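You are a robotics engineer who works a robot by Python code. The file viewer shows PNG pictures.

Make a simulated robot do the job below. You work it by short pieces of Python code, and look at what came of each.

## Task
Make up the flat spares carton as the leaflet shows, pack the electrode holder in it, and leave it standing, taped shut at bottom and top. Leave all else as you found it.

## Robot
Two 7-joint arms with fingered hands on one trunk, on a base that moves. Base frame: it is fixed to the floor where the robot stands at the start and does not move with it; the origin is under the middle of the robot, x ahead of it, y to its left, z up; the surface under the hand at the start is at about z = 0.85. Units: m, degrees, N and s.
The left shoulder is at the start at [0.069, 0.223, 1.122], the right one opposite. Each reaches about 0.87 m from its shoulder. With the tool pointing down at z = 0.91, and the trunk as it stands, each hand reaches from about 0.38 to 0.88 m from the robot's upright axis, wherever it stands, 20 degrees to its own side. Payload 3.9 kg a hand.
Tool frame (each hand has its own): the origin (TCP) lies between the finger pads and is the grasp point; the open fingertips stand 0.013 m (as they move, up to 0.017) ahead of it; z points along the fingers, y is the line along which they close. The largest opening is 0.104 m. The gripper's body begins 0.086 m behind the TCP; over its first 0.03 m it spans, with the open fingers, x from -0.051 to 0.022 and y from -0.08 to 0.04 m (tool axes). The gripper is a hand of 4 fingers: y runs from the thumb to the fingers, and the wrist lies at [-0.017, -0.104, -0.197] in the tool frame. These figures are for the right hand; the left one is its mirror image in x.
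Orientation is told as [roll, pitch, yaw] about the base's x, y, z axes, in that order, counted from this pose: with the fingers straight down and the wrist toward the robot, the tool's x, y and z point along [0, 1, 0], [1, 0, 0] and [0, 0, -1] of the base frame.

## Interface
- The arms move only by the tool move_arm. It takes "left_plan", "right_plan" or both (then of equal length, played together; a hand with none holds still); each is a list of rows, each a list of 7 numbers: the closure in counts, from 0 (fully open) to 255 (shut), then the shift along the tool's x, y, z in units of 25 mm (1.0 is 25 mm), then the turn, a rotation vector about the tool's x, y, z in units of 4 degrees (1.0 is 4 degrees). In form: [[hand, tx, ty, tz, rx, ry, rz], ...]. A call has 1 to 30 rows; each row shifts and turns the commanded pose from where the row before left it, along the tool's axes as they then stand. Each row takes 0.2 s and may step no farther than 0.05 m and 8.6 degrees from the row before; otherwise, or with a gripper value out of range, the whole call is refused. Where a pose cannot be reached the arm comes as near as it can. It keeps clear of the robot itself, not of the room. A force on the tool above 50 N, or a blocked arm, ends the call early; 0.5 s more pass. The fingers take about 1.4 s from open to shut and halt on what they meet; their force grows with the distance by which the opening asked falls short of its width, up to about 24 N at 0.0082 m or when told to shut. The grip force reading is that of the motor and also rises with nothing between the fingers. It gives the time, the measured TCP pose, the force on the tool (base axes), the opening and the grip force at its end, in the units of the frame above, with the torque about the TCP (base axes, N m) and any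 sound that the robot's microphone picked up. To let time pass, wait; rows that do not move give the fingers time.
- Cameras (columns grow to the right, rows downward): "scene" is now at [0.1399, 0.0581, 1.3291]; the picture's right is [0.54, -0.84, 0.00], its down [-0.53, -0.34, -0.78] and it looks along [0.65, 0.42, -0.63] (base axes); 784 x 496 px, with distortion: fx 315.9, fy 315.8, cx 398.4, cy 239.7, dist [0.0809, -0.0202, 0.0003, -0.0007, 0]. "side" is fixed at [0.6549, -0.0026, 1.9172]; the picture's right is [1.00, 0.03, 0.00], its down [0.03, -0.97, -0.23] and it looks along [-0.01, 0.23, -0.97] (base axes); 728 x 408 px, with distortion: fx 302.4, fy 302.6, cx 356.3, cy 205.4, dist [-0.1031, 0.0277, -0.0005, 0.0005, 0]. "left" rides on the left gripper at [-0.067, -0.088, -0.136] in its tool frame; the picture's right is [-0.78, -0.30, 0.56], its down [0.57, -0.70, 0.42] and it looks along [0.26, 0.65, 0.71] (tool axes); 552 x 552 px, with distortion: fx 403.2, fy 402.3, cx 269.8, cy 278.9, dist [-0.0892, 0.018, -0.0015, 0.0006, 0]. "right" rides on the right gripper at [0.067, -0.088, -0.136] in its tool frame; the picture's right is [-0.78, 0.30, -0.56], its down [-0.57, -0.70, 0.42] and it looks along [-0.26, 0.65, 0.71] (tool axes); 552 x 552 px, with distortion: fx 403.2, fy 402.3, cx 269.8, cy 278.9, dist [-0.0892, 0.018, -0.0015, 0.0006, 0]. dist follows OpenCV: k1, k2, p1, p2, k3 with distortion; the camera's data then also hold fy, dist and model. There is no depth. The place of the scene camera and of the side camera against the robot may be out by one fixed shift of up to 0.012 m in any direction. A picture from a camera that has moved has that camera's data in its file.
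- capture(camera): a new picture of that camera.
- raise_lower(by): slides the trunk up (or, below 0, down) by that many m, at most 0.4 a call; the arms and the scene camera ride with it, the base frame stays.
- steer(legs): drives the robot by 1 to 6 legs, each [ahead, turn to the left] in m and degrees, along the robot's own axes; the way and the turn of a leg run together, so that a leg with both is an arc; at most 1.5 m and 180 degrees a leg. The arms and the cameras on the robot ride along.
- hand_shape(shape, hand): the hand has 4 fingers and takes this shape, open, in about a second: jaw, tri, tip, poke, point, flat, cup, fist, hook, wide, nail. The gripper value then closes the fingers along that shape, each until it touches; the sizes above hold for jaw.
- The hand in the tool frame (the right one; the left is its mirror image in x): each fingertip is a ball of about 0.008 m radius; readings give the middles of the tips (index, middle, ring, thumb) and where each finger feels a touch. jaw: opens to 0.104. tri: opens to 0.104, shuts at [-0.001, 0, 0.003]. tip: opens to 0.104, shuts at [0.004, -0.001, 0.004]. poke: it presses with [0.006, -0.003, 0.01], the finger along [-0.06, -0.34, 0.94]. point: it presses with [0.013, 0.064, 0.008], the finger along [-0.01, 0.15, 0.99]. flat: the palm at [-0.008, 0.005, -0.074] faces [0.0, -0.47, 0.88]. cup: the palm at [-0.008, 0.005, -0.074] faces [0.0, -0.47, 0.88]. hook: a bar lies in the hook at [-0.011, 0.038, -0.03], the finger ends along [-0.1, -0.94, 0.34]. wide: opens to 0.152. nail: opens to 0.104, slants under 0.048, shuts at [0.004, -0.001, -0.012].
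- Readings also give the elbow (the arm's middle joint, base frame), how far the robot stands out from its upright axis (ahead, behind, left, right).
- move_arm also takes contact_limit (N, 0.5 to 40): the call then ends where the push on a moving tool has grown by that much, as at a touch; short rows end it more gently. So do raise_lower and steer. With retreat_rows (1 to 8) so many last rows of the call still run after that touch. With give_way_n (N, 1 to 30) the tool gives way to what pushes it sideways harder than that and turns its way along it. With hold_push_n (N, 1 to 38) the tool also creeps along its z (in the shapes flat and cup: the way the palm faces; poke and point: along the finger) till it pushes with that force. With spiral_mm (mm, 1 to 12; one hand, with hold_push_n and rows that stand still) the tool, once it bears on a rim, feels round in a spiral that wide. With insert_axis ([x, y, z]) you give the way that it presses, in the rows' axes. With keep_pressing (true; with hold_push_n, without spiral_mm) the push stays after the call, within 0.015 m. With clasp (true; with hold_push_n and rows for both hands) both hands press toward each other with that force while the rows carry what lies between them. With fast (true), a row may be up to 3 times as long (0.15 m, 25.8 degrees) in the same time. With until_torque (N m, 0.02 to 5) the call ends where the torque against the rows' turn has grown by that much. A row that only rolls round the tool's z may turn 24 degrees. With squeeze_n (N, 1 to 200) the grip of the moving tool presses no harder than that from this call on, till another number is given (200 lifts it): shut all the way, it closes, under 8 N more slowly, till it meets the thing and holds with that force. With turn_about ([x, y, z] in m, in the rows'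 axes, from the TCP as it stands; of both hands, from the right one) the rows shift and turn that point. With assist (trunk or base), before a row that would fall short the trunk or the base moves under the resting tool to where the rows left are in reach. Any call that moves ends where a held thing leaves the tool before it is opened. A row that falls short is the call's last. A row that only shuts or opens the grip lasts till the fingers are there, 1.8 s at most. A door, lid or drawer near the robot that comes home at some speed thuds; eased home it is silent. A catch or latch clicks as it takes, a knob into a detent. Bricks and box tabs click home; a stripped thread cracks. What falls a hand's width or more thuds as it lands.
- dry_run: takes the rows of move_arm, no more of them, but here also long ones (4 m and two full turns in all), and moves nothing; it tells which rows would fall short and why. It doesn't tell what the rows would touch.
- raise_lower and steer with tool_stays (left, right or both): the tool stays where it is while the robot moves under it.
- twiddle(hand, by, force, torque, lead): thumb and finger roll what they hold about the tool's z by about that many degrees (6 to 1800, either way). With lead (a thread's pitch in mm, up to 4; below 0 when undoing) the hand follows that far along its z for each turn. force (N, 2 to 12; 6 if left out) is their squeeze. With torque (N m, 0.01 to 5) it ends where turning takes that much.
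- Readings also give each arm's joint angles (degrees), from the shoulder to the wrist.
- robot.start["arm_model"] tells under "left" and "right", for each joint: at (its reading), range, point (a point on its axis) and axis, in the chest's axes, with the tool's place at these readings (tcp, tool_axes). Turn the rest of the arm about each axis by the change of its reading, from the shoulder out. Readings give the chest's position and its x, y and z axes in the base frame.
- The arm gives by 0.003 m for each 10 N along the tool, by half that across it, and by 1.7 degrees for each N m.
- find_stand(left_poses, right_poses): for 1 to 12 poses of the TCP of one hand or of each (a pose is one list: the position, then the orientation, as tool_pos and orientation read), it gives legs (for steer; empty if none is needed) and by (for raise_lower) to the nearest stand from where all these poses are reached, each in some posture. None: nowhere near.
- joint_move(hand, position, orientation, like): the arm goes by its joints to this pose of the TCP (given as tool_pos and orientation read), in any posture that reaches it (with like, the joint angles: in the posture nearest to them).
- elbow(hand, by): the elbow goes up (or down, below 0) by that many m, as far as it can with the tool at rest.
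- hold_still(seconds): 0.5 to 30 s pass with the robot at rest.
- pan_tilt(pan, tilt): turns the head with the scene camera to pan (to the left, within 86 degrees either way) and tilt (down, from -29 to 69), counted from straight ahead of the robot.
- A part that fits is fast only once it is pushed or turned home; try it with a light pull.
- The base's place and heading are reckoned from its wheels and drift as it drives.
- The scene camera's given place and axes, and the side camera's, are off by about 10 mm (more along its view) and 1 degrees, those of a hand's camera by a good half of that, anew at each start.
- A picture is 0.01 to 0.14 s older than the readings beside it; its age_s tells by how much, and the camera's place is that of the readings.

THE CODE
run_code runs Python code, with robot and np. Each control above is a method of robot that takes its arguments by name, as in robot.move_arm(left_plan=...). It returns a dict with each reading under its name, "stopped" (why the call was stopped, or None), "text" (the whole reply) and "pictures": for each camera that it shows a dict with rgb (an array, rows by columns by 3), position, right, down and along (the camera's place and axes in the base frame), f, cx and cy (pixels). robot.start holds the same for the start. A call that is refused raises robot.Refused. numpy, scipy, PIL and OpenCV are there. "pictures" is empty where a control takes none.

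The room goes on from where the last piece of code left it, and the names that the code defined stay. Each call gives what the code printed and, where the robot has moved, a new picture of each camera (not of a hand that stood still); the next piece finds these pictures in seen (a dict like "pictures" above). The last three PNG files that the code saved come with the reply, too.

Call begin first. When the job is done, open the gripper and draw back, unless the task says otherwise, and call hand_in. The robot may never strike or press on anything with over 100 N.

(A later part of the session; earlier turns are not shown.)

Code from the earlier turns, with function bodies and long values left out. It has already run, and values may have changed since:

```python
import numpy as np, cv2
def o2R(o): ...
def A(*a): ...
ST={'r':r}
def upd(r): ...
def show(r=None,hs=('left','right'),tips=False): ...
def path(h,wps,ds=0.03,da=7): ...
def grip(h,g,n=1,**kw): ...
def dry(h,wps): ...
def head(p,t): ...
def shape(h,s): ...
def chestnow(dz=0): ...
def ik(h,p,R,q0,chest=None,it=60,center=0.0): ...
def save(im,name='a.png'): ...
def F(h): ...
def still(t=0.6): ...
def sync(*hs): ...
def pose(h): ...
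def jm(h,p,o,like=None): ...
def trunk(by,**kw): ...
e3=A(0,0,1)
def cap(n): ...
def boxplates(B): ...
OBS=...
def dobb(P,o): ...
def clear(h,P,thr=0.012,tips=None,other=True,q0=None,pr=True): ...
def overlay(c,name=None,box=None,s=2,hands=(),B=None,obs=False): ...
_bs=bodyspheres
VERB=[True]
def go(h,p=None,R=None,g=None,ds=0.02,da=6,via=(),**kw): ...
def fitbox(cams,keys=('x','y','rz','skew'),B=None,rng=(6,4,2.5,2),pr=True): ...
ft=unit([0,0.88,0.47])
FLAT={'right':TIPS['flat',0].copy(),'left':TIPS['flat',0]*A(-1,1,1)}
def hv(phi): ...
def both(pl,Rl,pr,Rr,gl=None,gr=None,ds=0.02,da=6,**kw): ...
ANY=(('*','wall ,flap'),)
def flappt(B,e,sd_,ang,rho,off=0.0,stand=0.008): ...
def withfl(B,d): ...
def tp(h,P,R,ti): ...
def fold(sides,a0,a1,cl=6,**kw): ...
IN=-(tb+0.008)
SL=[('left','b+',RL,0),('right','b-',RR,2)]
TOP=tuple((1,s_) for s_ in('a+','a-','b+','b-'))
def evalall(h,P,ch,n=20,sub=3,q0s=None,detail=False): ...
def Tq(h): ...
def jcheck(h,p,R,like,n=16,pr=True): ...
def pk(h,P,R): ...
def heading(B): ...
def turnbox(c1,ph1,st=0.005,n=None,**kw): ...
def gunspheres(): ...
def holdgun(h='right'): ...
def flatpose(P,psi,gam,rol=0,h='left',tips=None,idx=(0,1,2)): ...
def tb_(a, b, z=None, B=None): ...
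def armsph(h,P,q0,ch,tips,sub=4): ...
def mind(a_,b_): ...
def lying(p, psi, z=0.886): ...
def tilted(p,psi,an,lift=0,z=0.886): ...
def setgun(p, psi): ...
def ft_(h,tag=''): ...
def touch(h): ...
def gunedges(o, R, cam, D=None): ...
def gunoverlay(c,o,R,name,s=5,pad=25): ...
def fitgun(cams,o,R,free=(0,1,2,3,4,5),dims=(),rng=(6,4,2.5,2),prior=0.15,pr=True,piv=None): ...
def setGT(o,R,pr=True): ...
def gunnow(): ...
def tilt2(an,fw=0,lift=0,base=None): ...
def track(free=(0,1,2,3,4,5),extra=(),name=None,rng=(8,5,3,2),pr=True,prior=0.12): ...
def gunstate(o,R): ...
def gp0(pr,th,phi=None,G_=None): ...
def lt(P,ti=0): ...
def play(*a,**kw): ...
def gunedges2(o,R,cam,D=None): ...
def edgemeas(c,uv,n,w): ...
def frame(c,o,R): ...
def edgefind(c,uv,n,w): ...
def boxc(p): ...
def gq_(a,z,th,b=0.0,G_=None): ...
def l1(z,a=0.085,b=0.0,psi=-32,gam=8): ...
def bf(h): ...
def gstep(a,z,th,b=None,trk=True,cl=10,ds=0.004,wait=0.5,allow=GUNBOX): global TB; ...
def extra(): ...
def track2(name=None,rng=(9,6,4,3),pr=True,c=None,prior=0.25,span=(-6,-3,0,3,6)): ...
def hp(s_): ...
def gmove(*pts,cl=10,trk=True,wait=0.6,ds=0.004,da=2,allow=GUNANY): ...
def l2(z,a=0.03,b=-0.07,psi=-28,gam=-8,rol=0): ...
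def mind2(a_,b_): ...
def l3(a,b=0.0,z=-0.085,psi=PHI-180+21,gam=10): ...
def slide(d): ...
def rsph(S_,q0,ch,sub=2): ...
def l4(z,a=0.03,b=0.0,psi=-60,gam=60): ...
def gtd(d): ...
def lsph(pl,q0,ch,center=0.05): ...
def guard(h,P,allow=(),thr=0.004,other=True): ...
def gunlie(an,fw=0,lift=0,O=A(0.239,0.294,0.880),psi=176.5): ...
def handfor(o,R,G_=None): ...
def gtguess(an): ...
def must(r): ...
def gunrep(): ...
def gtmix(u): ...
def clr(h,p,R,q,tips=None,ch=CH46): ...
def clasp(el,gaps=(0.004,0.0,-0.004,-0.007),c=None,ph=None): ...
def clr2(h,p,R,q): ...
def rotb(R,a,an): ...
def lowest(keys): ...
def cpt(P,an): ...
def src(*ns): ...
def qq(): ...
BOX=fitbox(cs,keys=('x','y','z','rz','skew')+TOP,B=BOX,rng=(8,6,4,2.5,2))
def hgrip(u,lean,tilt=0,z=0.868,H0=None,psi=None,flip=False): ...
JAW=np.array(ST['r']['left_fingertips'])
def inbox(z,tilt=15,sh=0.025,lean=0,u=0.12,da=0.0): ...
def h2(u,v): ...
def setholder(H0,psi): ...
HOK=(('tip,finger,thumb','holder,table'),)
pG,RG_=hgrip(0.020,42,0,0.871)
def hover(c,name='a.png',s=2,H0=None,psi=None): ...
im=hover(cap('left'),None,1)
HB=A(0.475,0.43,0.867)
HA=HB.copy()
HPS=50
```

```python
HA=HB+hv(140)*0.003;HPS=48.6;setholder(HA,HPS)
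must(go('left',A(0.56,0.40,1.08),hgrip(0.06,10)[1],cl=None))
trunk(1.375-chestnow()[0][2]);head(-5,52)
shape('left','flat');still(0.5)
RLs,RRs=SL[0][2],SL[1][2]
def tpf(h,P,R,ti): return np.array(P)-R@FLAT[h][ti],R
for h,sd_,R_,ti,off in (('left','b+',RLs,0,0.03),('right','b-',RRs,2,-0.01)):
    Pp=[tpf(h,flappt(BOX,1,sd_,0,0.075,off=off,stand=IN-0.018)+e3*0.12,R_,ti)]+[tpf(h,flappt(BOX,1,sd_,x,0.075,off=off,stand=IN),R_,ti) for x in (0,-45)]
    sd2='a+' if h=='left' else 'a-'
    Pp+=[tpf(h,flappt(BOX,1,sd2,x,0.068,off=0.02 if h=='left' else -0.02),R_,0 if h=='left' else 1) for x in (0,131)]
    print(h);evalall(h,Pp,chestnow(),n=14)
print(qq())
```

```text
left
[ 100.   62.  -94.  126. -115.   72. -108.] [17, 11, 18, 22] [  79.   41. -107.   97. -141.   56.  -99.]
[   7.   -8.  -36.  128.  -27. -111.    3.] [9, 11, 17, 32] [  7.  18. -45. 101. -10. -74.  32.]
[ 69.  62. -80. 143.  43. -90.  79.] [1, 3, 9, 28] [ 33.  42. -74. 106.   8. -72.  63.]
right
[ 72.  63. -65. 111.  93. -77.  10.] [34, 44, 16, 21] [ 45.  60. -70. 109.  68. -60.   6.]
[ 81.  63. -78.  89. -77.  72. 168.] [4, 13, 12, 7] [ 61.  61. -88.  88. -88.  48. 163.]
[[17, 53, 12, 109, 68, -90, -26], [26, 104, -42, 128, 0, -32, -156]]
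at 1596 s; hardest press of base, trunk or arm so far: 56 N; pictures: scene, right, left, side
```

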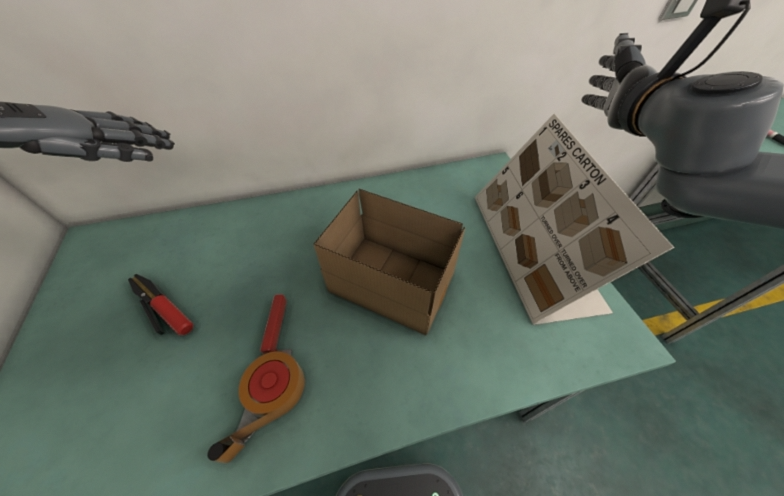

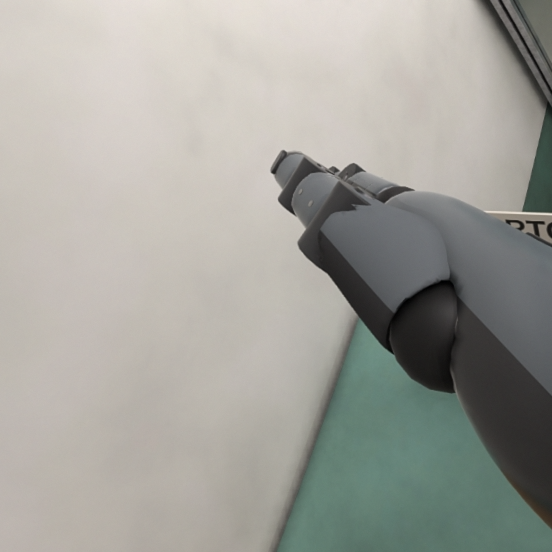

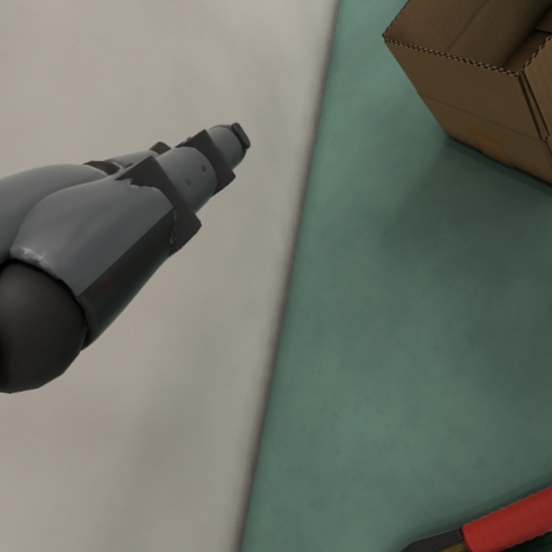

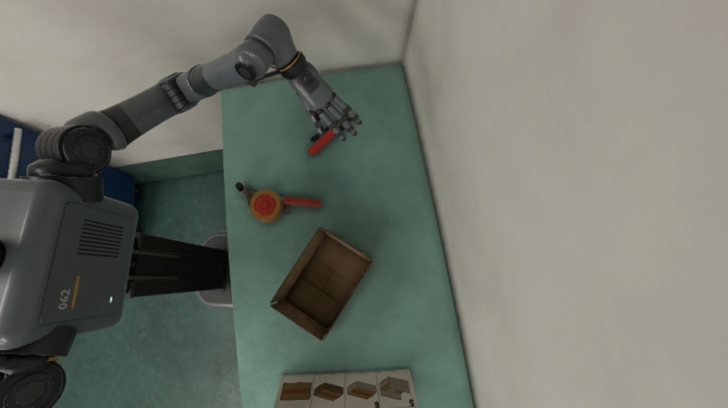

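```python
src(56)
for zc in (1.43,1.47):
  for h,sd_,R_,ti,off in (('left','b+',RLs,0,0.03),('right','b-',RRs,2,-0.01)):
    Pp=[tpf(h,flappt(BOX,1,sd_,0,0.075,off=off,stand=IN-0.018)+e3*0.08,R_,ti)]+[tpf(h,flappt(BOX,1,sd_,x,0.075,off=off,stand=IN),R_,ti) for x in (0,-45)]
    sd2='a+' if h=='left' else 'a-'
    Pp+=[tpf(h,flappt(BOX,1,sd2,x,0.068,off=0.02 if h=='left' else -0.02),R_,0 if h=='left' else 1) for x in (0,131)]
    print(zc,h);evalall(h,Pp,(A(0,0,zc),np.eye(3)),n=14)
for h,sd_,R_,ti,off in (('left','b+',RLs,0,0.03),('right','b-',RRs,2,-0.01)):
    for x in (0,-20,-35,-45):
        B=withfl(BOX,{(1,sd_):x});p,R=tpf(h,flappt(BOX,1,sd_,x,0.075,off=off,stand=IN),R_,ti);nm,S,r_=_bs(h,p,R,None,FLAT[h])
        print(h,x,{k:(round(float((dobb(S,o)-r_).min()),3),nm[(dobb(S,o)-r_).argmin()]) for k,o in boxplates(B).items() if (dobb(S,o)-r_).min()<0.015})
```

```text
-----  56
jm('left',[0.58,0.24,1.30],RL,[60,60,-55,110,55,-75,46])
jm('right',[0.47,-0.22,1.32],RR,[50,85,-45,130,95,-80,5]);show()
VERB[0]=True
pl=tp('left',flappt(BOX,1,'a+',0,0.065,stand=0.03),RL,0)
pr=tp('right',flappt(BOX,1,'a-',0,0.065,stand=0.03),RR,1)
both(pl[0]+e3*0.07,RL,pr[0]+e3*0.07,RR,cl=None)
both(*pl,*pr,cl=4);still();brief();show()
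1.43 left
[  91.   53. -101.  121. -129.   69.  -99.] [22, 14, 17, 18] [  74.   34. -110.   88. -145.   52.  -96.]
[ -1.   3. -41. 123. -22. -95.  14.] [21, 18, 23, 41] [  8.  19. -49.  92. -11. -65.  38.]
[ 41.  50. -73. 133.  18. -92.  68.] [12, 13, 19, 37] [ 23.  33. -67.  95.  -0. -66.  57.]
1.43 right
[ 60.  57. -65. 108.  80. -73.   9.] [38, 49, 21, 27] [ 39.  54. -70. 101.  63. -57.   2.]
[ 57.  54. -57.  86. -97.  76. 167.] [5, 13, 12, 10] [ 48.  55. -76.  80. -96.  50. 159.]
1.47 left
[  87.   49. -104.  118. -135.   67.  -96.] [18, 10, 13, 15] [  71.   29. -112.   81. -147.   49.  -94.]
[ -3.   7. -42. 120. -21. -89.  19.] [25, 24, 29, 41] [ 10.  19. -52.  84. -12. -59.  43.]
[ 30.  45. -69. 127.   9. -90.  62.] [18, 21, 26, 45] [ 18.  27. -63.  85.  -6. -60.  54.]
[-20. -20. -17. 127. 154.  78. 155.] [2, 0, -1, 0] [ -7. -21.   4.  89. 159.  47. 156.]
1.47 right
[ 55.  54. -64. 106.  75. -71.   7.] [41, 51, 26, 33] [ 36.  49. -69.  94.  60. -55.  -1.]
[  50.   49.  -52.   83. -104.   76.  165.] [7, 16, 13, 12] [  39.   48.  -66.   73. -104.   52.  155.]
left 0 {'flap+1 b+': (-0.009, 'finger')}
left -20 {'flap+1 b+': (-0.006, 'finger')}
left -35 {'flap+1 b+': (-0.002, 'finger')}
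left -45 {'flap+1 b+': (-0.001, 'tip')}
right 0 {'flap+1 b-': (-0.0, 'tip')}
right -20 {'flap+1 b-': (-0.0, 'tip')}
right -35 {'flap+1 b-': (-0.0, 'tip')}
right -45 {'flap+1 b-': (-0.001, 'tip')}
at 1596 s; hardest press of base, trunk or arm so far: 56 N; pictures: none, as the robot has not moved
```

```python
trunk(1.45-chestnow()[0][2])
for o_ in ([14,20,-14],[14,30,-14],[10,25,-30],[20,25,-40],[15,15,-50]):
    R_=o2R(o_);w=[]
    for x in (0,-40):
        B=withfl(BOX,{(1,'b+'):x});p,R=tpf('left',flappt(BOX,1,'b+',x,0.075,off=0.01,stand=IN),R_,0);nm,S,r_=_bs('left',p,R,None,FLAT['left'])
        w.append({k:(round(float((dobb(S,o)-r_).min()),3),nm[(dobb(S,o)-r_).argmin()]) for k,o in boxplates(B).items() if (dobb(S,o)-r_).min()<0.015})
    print(o_,np.round(R_@ft,2),w)
    Pp=[tpf('left',flappt(BOX,1,'b+',0,0.075,off=0.01,stand=IN-0.018)+e3*0.08,R_,0)]+[tpf('left',flappt(BOX,1,'b+',x,0.075,off=0.01,stand=IN),R_,0) for x in (0,-45)]
    evalall('left',Pp,chestnow(),q0s=[ik('left',*Pp[0],A(30,45,-69,127,9,-90,62),center=0.3)[0]])
```

```text
[14, 20, -14] [ 0.68 -0.05 -0.73] [{'flap+1 b+': (-0.008, 'finger')}, {'flap+1 b+': (-0.0, 'tip')}]
[ 66.  51. -85. 129.  49. -87.  75.] [15, 12] [ 47.  53. -91. 130.  26. -85.  77.]
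[14, 30, -14] [ 0.55 -0.02 -0.84] [{'flap+1 b+': (-0.006, 'finger')}, {'flap+1 b+': (-0.001, 'tip')}]
[ 78.  50. -88. 124.  68. -84.  71.] [20, 15] [ 61.  52. -95. 128.  47. -81.  76.]
[10, 25, -30] [ 0.56 -0.23 -0.79] [{'flap+1 b+': (-0.002, 'finger')}, {'flap+1 b+': (-0.0, 'tip')}]
[ 62.  55. -78. 127.  56. -81.  52.] [17, 13] [ 45.  59. -84. 130.  35. -76.  55.]
[20, 25, -40] [ 0.57 -0.27 -0.77] [{'flap+1 b+': (-0.0, 'finger')}, {'flap+1 b+': (-0.0, 'tip')}]
[ 64.  55. -81. 128.  49. -83.  40.] [17, 13] [ 45.  57. -86. 130.  27. -79.  42.]
[15, 15, -50] [ 0.57 -0.48 -0.67] [{'flap+1 b+': (-0.002, 'finger')}, {'flap+1 b+': (-0.0, 'tip')}]
[ 44.  59. -67. 130.  39. -71.  25.] [15, 14] [ 23.  61. -69. 129.  19. -63.  25.]
at 1598 s; hardest press of base, trunk or arm so far: 56 N; pictures: scene, right, left, side
```

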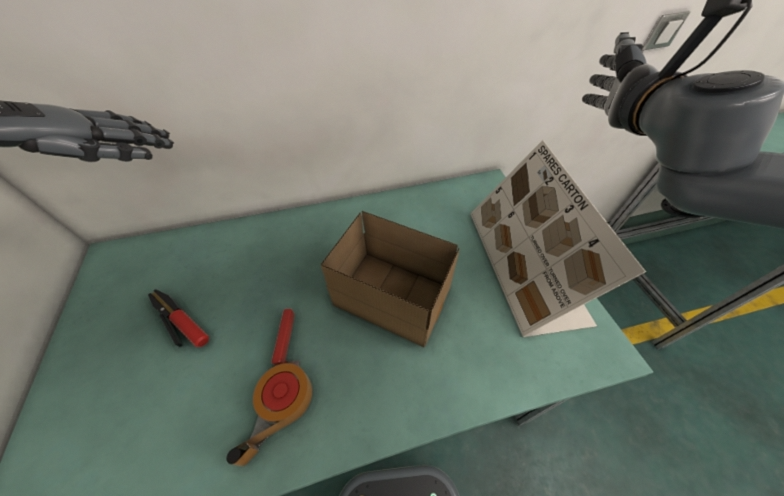

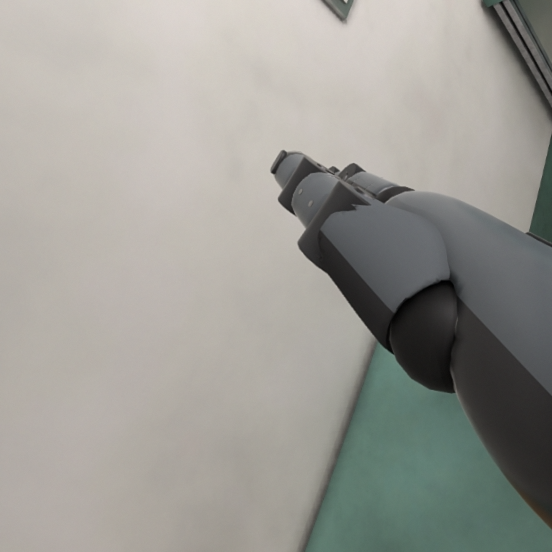

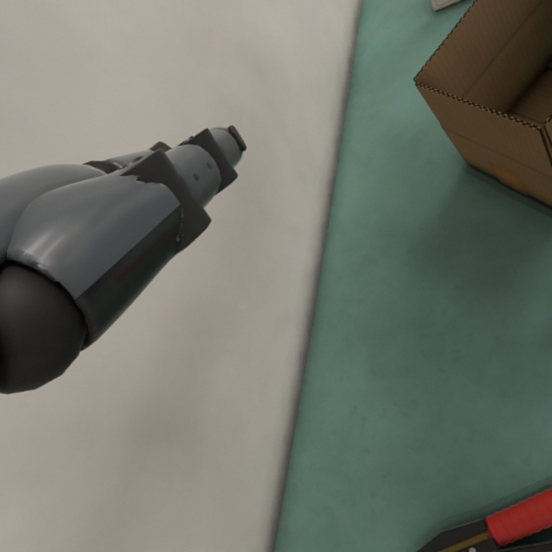

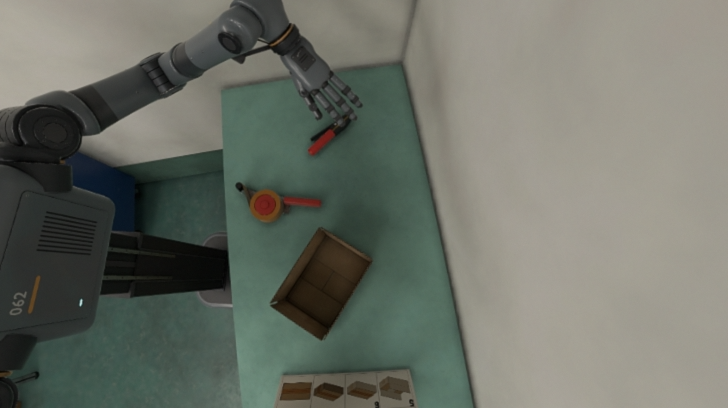

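```python
RLs=o2R([20,25,-40]);SL=[('left','b+',RLs,0),('right','b-',RRs,2)];OFL=(0.01,0.0)
pl=tp('left',flappt(BOX,1,'b+',0,0.076,off=OFL[0],stand=IN-0.014),RLs,0)
pr=tp('right',flappt(BOX,1,'b-',0,0.076,off=OFL[1],stand=IN-0.014),RRs,2)
q1,m=jcheck('right',pr[0]+A(-0.02,-0.05,0.17),RRs,[58,56,-65,107,78,-72,8]);assert m>0.06
must(jm('right',pr[0]+A(-0.02,-0.05,0.17),RRs,q1))
W=[(pl[0]+A(0.05,0.12,0.13),RLs),(pl[0]+e3*0.06,RLs)];print(dry('left',W).split('\n')[0]);clear('left',path('left',W,.02,6))
must(go('left',*W[1],via=W[:1],cl=None))
must(go('right',pr[0]+e3*0.06,RRs,cl=None));still(0.5);print(qq())
BOX=fitbox([cap('scene'),cap('side'),cap('left'),cap('right')],keys=('x','y','rz')+TOP,B=BOX,rng=(4,2.5,2))
```

```text
jcheck right q1 [ 64.  68. -60. 115.  91. -76.   6.] m29 e0.0000 {}
every row is in reach
clear left n 19 margin 17 err 0.000 q [ 49.  50. -71. 125.  40. -89.  33.] {}
[[28, 34, -52, 122, 24, -102, 16], [59, 54, -69, 104, 78, -68, 8]]
box c [ 0.548  -0.1254  0.904 ] skew 0.0 a [0.651 0.759 0.   ] c [0. 0. 1.] n [116, 190, 79, 146] med 0.55 {(1, 'a+'): np.float64(3.0), (1, 'a-'): np.float64(-0.1), (1, 'b+'): np.float64(0.9), (1, 'b-'): np.float64(0.9)}
at 1608 s; hardest press of base, trunk or arm so far: 56 N; pictures: scene, right, left, side
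```

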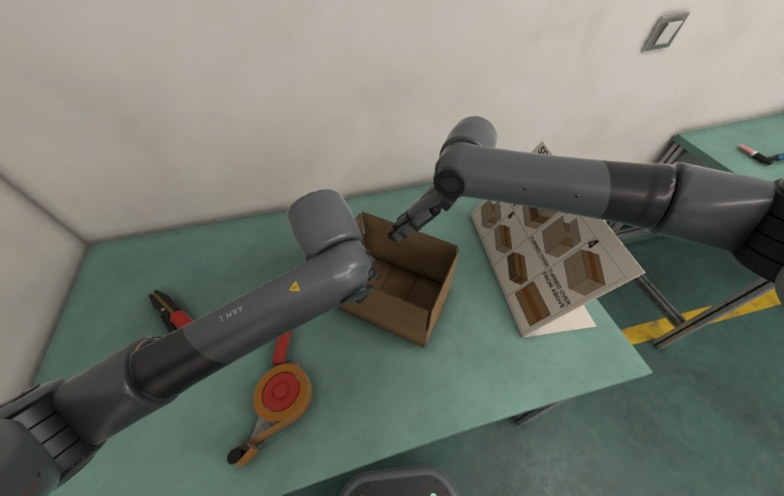

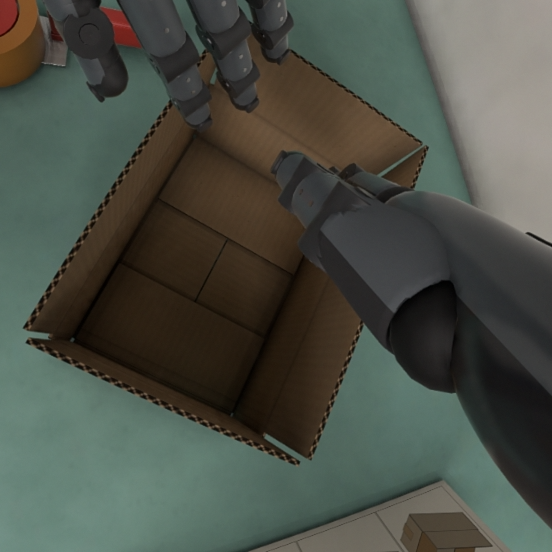

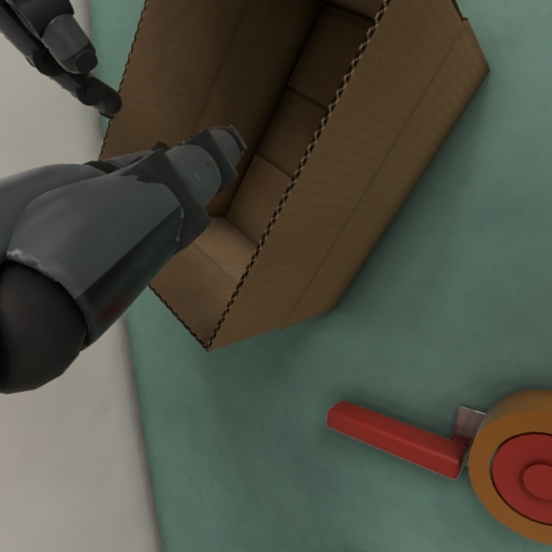

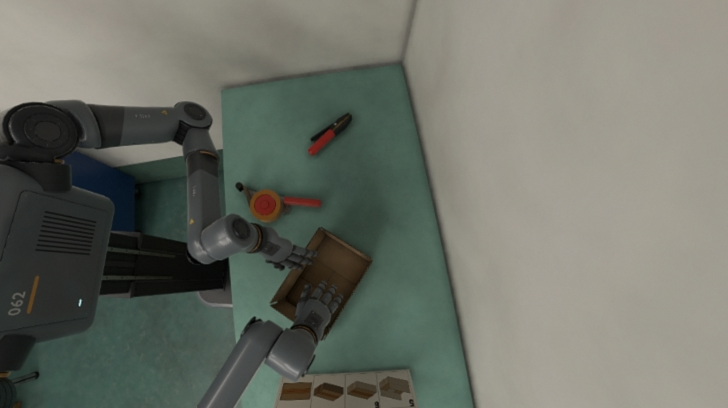

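```python
upd(robot.elbow(hand='left',by=0.06));still(0.5);sync('left');print(qq())
pl=tp('left',flappt(BOX,1,'b+',0,0.076,off=OFL[0],stand=IN-0.014),RLs,0)
pr=tp('right',flappt(BOX,1,'b-',0,0.076,off=OFL[1],stand=IN-0.014),RRs,2)
must(both(*pl,*pr,cl=3,ds=0.01));VERB[0]=False
for a0_,a1_ in ((5,-4),(-4,-12),(-12,-25),(-25,-40),(-40,-50)):
    if fold(SL,a0_,a1_,rho=0.076,offs=OFL,stand=IN,step=3,cl=7)['stopped']: break
print(qq(),touch('left'),touch('right'))
```

```text
[[40, 44, -62, 124, 34, -95, 27], [60, 54, -70, 104, 78, -68, 8]]
-4 F [array([ 0.4, -1.4,  0.1]), array([ 0.3,  0.9, -0.1])] None
-12 F [array([-0.3, -2. ,  0. ]), array([ 0.4,  1.7, -0.3])] None
-25 F [array([-2.9, -3.8,  4.2]), array([0.1, 4.9, 1.4])] None
-40 F [array([-1. , -5.7,  0.9]), array([-0.9,  5.6,  1.3])] None
-50 F [array([-0.2, -5.1,  2.2]), array([0.3, 5.2, 2.1])] None
[[27, 52, -70, 129, 20, -85, 31], [58, 43, -71, 78, 80, -62, -10]] ['left_touch: [[-0.0194, 0.0947, -0.0205], -, -, -]'] ['right_touch: [-, -, [-0.0432, 0.1029, -0.0231], -]']
at 1623 s; hardest press of base, trunk or arm so far: 56 N; pictures: scene, right, left, side
```

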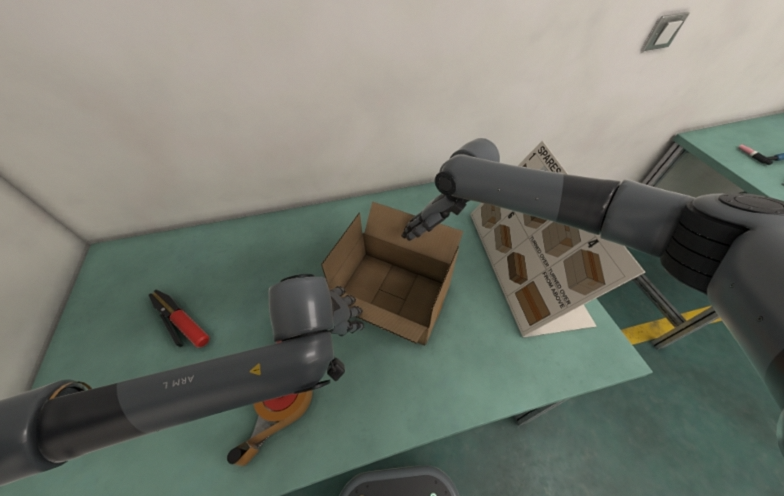

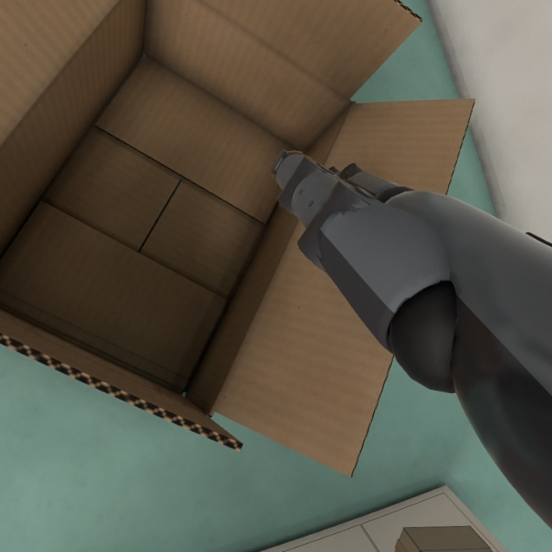

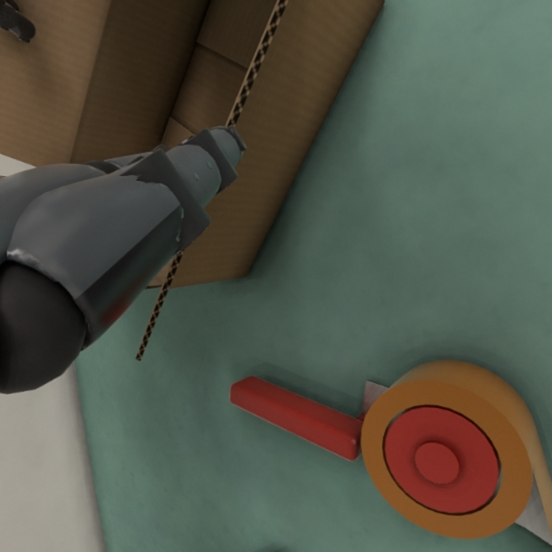

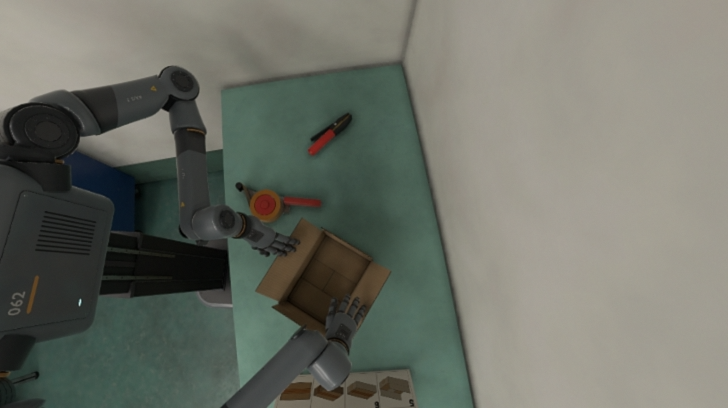

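```python
for a0_,a1_ in ((-50,-38),(-38,-26),(-26,-12),(-12,2)):
    if fold(SL,a0_,a1_,rho=0.076,offs=OFL,stand=IN,step=3,cl=7)['stopped']: break
BOX['fl'][1,'b+']=BOX['fl'][1,'b-']=-24
must(both(pose('left')[0]+e3*0.07,None,pose('right')[0]+e3*0.07,None,allow=ANY,cl=5));still(0.5)
cs=[cap('scene'),cap('side'),cap('left'),cap('right')]
BOX=fitbox(cs,keys=('x','y','rz')+TOP,B=BOX,rng=(8,6,4,2.5,2));overlay(cs[3],'a.png');print(qq())
```

```text
-38 F [array([-0.2, -1.6,  0.8]), array([0.4, 1.6, 1.6])] None
-26 F [array([ 0.1, -0.3,  0.1]), array([-0.1,  0.4,  0.5])] None
-12 F [array([-0.2,  0. ,  0.2]), array([ 0.2, -0. , -0. ])] None
2 F [array([-0.2,  0.2,  0.1]), array([-0. ,  0.2, -0. ])] None
box c [ 0.5513 -0.1251  0.904 ] skew 0.0 a [0.638 0.77  0.   ] c [0. 0. 1.] n [167, 199, 112, 151] med 0.57 {(1, 'a+'): np.float64(3.4), (1, 'a-'): np.float64(0.1), (1, 'b+'): np.float64(-25.0), (1, 'b-'): np.float64(-22.6)}
[[39, 46, -61, 128, 35, -96, 27], [61, 54, -69, 102, 80, -68, 6]]
at 1636 s; hardest press of base, trunk or arm so far: 56 N; pictures: scene, right, left, side, a.png
```

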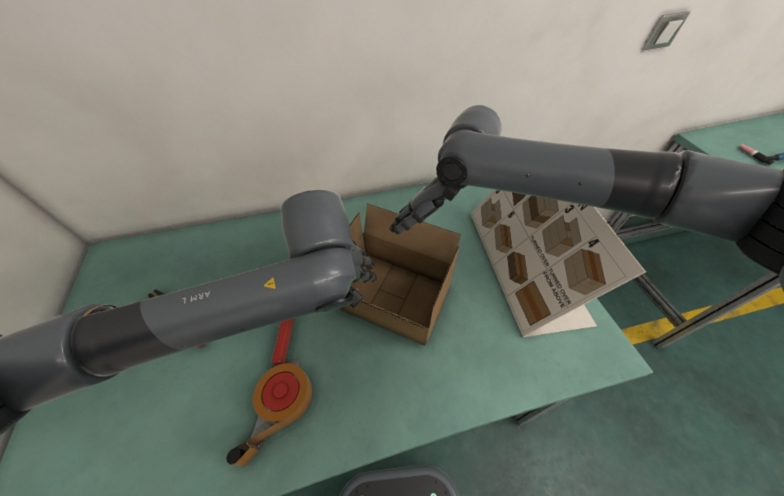

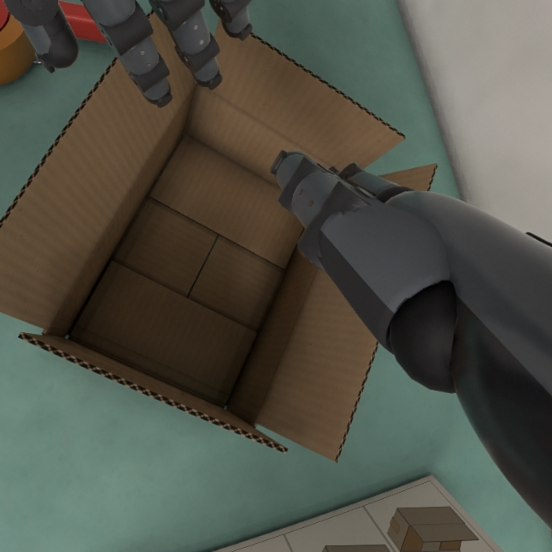

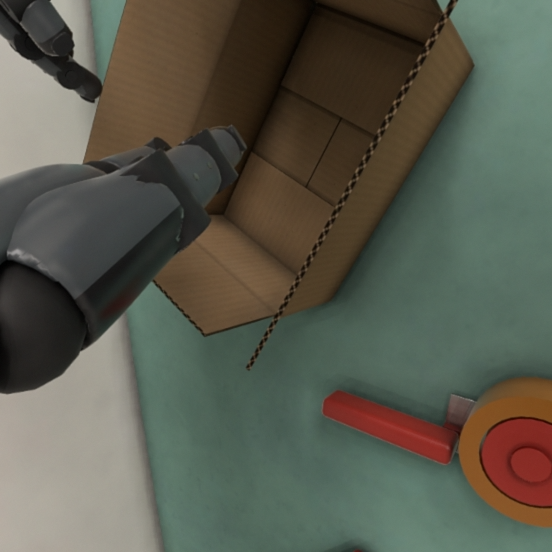

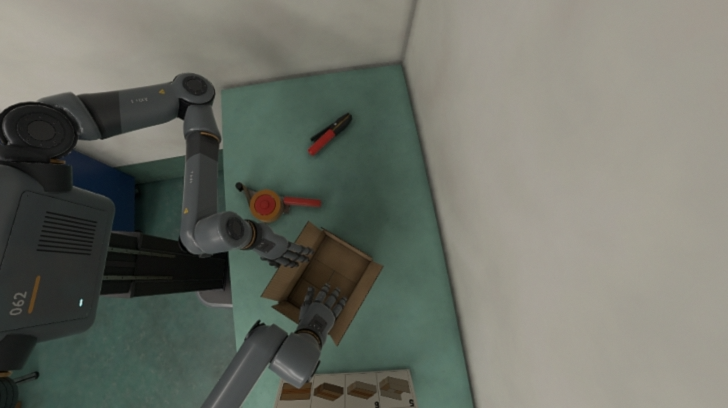

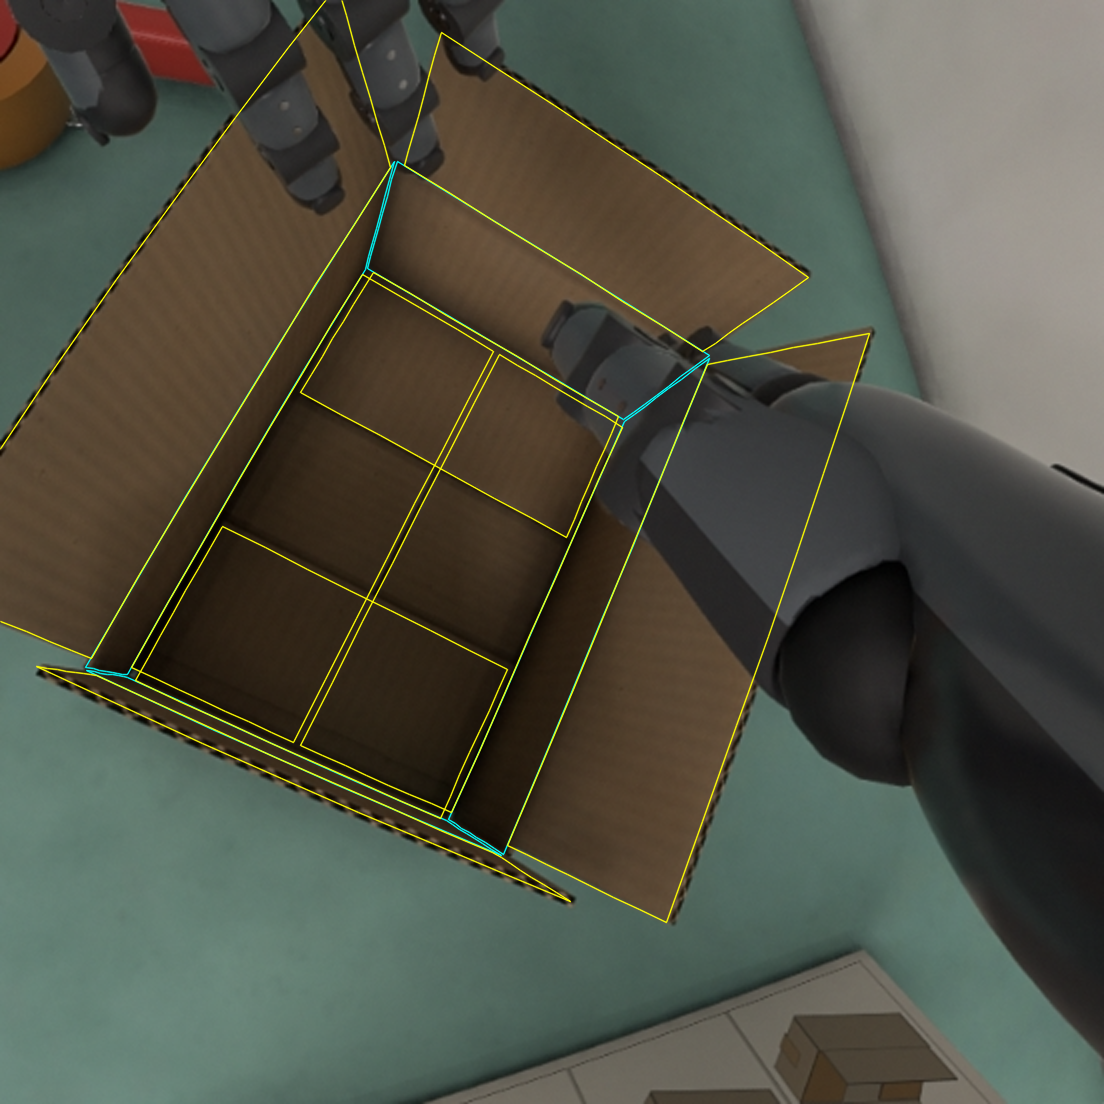

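```python
p,R=pose('right');must(go('right',p+A(-0.03,-0.14,0.17),R,cl=None))
p,R=pose('left');must(go('left',p+A(0.08,0.15,0.08),R,cl=None));shape('left','jaw');grip('left',75);still(0.5)
def hg2(u,z,tilt=0,lean=0,v=0.0055,H0=None,psi=None):
    H0=HA if H0 is None else H0;psi=HPS if psi is None else psi
    return hgrip(u,lean,tilt,z,H0+hv(psi+90)*v,psi)
def inbox(z,tilt=12,sh=0.005,u=0.098):
    ps=heading(BOX);return hg2(u,z,tilt,0,0.0055,BOX['c']-hv(ps)*0.111-BOX['R'][:,1]*sh,ps)
J3=JAW.copy();J3[:3,1]=0.038;J3[3,1]=-0.038
ch=(A(0,0,1.34),np.eye(3))
for tilt in (8,12,16):
    for sh in (0.0,0.008,0.015):
        p,R=inbox(0.877,tilt,sh);q=ik('left',p,R,A(58,24,-78,76,50,-55,41),ch,center=0.2)[0];print(tilt,sh,{k:v for k,v in clr('left',p,R,q,J3,ch).items() if 'flap-1' not in k and k!='table'})
chain=[hg2(0.098,1.0),hg2(0.098,0.869),hg2(0.098,1.1),inbox(1.1),inbox(0.877)]
for zc in (1.28,1.34): evalall('left',chain,(A(0,0,zc),np.eye(3)),q0s=[ik('left',*chain[0],A(20,70,-20,85,85,-70,-35),(A(0,0,zc),np.eye(3)),center=0.2)[0]],detail=True)
```

```text
8 0.0 {'flap+1 a-': (0.02, 'camera'), 'flap+1 b+': (-0.008, 'wrist'), 'wall b-': (0.022, 'finger')}
8 0.008 {'flap+1 a-': (0.02, 'camera'), 'flap+1 b+': (-0.004, 'wrist'), 'wall b-': (0.014, 'finger')}
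8 0.015 {'flap+1 a-': (0.02, 'camera'), 'flap+1 b+': (0.001, 'wrist'), 'wall b-': (0.007, 'finger')}
12 0.0 {'flap+1 a-': (0.02, 'camera'), 'flap+1 b+': (0.006, 'wrist'), 'wall b-': (0.02, 'finger')}
12 0.008 {'flap+1 a-': (0.02, 'camera'), 'flap+1 b+': (0.012, 'wrist'), 'wall b-': (0.012, 'finger')}
12 0.015 {'flap+1 a-': (0.02, 'camera'), 'flap+1 b+': (0.017, 'wrist'), 'wall b-': (0.005, 'finger'), 'flap+1 b-': (0.029, 'palm')}
16 0.0 {'flap+1 a-': (0.02, 'camera'), 'flap+1 b+': (0.021, 'wrist'), 'wall b-': (0.019, 'finger')}
16 0.008 {'flap+1 a-': (0.02, 'camera'), 'flap+1 b+': (0.027, 'wrist'), 'wall b-': (0.011, 'finger')}
16 0.015 {'flap+1 a-': (0.02, 'camera'), 'wall b-': (0.004, 'finger'), 'flap+1 b-': (0.024, 'palm')}
      [ 11.  58.  -6.  73.  90. -64. -58.] [0.14 0.46 1.14] [0.47 0.59 1.07]
      [ 11.  78.   6.  88. 102. -78. -41.] [0.13 0.5  1.23] [0.47 0.59 1.3 ]
      [ 76.  41. -65. 106.  67. -78.  50.] [0.36 0.32 1.27] [0.51 0.01 1.31]
      [ 59.  32. -80.  92.  45. -59.  52.] [0.34 0.3  1.17] [0.51 0.01 1.09]
[  8.  73.  -1.  85.  99. -69. -47.] [47, 37, 22, 39] [ 59.  32. -80.  92.  45. -59.  52.]
      [ 15.  52.  -8.  62.  87. -62. -66.] [0.16 0.44 1.17] [0.47 0.59 1.07]
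      [  9.  73.   4.  87.  97. -74. -44.] [0.13 0.5  1.26] [0.47 0.59 1.3 ]
      [ 66.  37. -64. 104.  57. -78.  49.] [0.35 0.32 1.28] [0.51 0.01 1.31]
      [ 52.  26. -78.  82.  39. -55.  48.] [0.32 0.29 1.18] [0.51 0.01 1.09]
[  9.  68.  -5.  81.  96. -65. -51.] [50, 40, 23, 43] [ 52.  26. -78.  82.  39. -55.  48.]
at 1644 s; hardest press of base, trunk or arm so far: 56 N; pictures: scene, right, left, side
```

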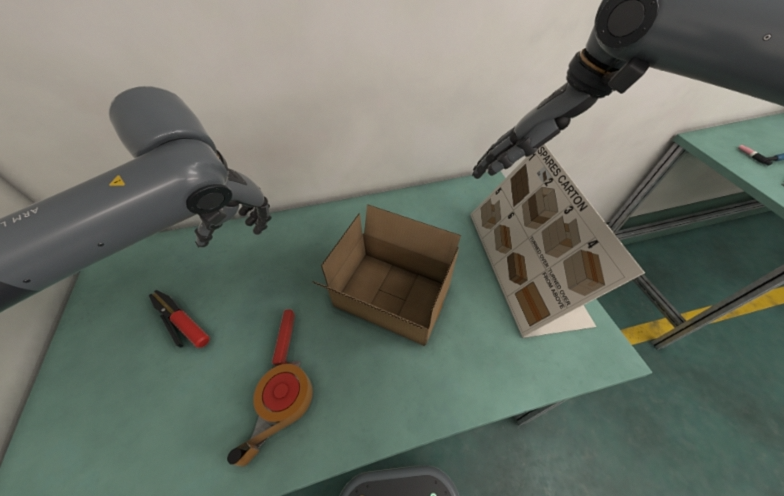

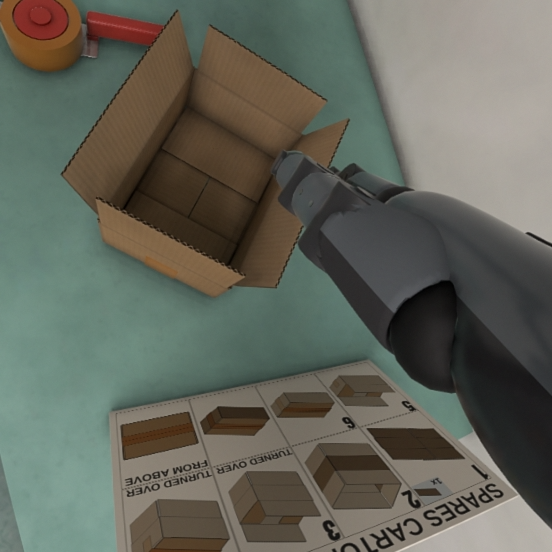

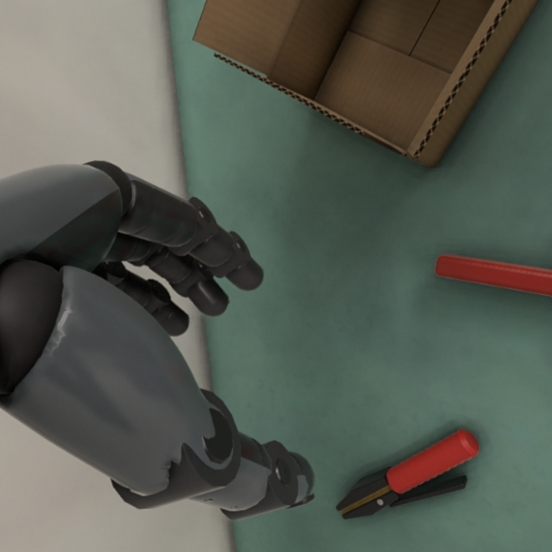

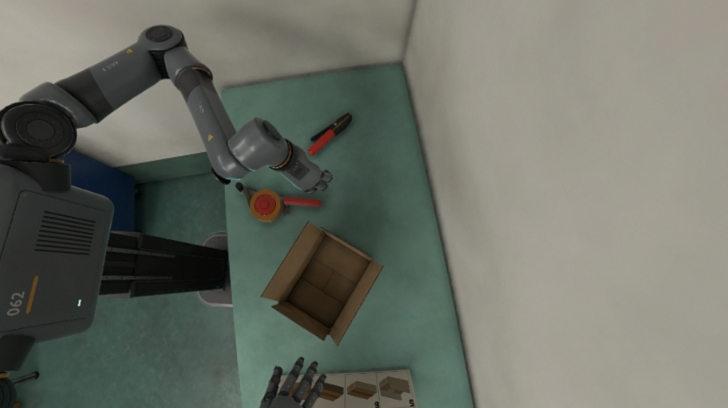

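```python
W=[hg2(0.098,1.14)];print(dry('left',W).split('\n')[0]);clear('left',path('left',W,.02,6))
must(go('left',*W[0],cl=None))
trunk(1.33-chestnow()[0][2])
must(go('left',*hg2(0.098,0.925),cl=4,ds=.015));still(1.0);print(qq(),ST['r']['left_finger_gap'])
hover(cap('left'),'a.png',2);
```

```text
every row is in reach
clear left n 14 margin 21 err 0.000 q [ 11.  78. -13.  83. 106. -60. -51.] {}
[[12, 66, -15, 74, 99, -58, -58], [64, 82, -53, 113, 103, -81, -8]] 0.0769
at 1655 s; hardest press of base, trunk or arm so far: 56 N; pictures: scene, right, left, side, a.png
```

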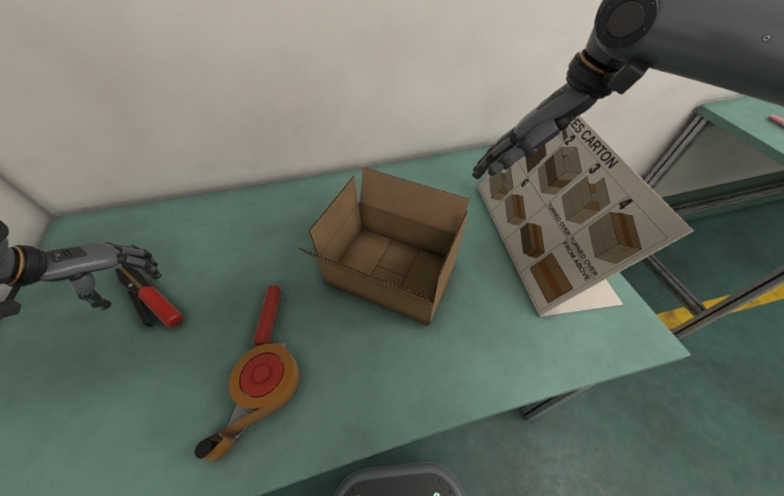

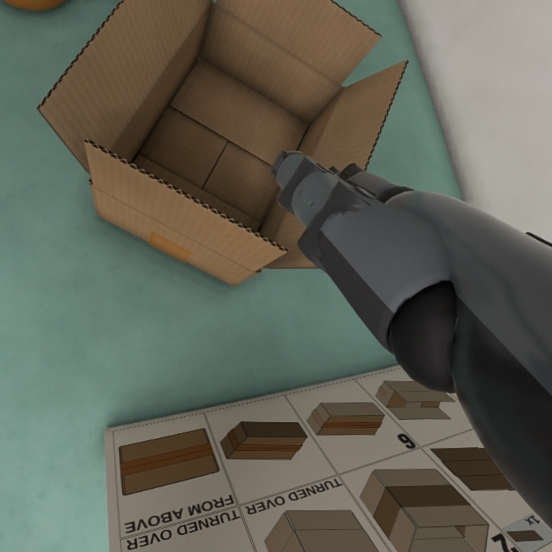

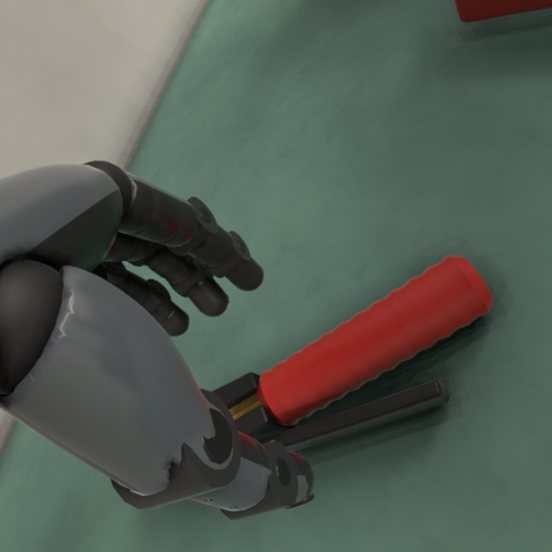

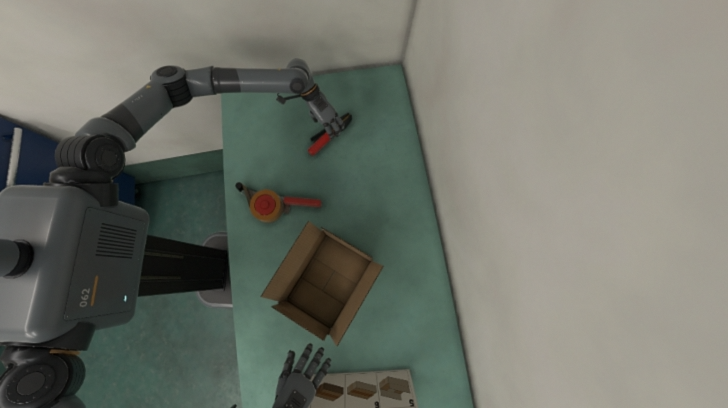

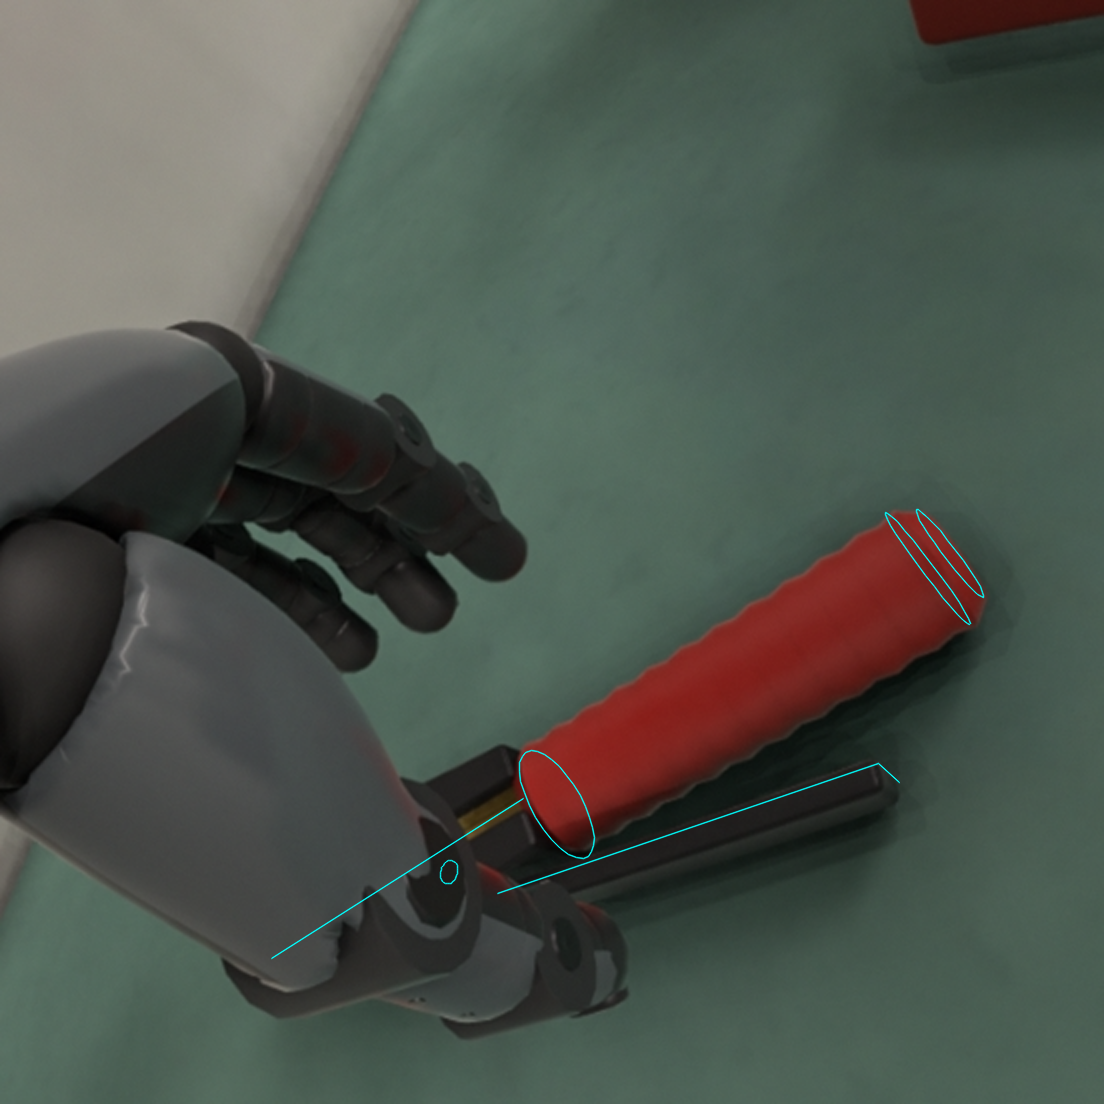

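```python
must(go('left',*hg2(0.099,0.885,v=0.007),cl=3,ds=.008,allow=HOK))
must(go('left',*hg2(0.099,0.869,v=0.007),cl=3,ds=.004,allow=HOK));still(0.5);print(np.round(F('left'),1),touch('left'))
grip('left',125);grip('left',255,squeeze_n=18);still(0.8);show(hs=('left',),tips=True)
for k in [k for k in OBS if k.startswith('holder')]: del OBS[k]
must(go('left',*hg2(0.099,0.889,v=0.007),cl=None,ds=.004,allow=HOK));still(0.8);show(hs=('left',),tips=True)
hover(cap('left'),'a.png',2,HA+e3*0.02);
```

```text
[ 0.1 -0.1 -0.2] []
t 1662.8 stopped: None
  left [0.5326, 0.5122, 0.8683] [0.1, 0.1, -41.5] F [0.5, -0.2, 1.0] T [0.01, 0.03, -0.05] gap 0.0423 gf 18.2 jaw q [15.6, 59.4, -18.5, 63.8, 98.3, -56.3, -65.3]
    tips [[-0.01, 0.0312, 0.0041], [0.0107, 0.0321, 0.0043], [0.0312, 0.0323, 0.0], [0.0003, -0.0259, 0.0022]]
   > left_mean force: [-0.12, -0.16, 0.03]
   > left_touch: [[-0.0102, 0.0262, 0.0029], [0.0114, 0.026, 0.0025], [0.0328, 0.0268, -0.0005], [-0.0012, -0.0204, 0.0028]]
   > right_mean force: [0.06, 0.06, -0.12]
   > hardest press of base, trunk or arm so far: 56 N
   > stops so far: 4, the hardest at 53 N
t 1664.9 stopped: None
  left [0.5322, 0.5106, 0.8898] [0.0, -0.1, -41.4] F [-0.9, -0.3, -3.8] T [-0.02, 0.01, -0.04] gap 0.0419 gf 17.9 jaw q [14.2, 61.9, -17.3, 67.8, 98.5, -56.9, -62.4]
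    tips [[-0.01, 0.0312, 0.0041], [0.0107, 0.0321, 0.0043], [0.0312, 0.0323, 0.0], [0.0003, -0.0259, 0.0022]]
   > left_mean force: [-0.07, 0.29, -3.34]
   > left_touch: [[-0.0098, 0.0259, 0.0026], [0.0097, 0.0256, 0.0031], [0.0331, 0.027, 0.0002], [-0.0005, -0.0213, 0.003]]
   > right_mean force: [-0.36, 0.1, 0.0]
   > hardest press of base, trunk or arm so far: 56 N
   > stops so far: 4, the hardest at 53 N
at 1665 s; hardest press of base, trunk or arm so far: 56 N; pictures: scene, left, side, a.png
```

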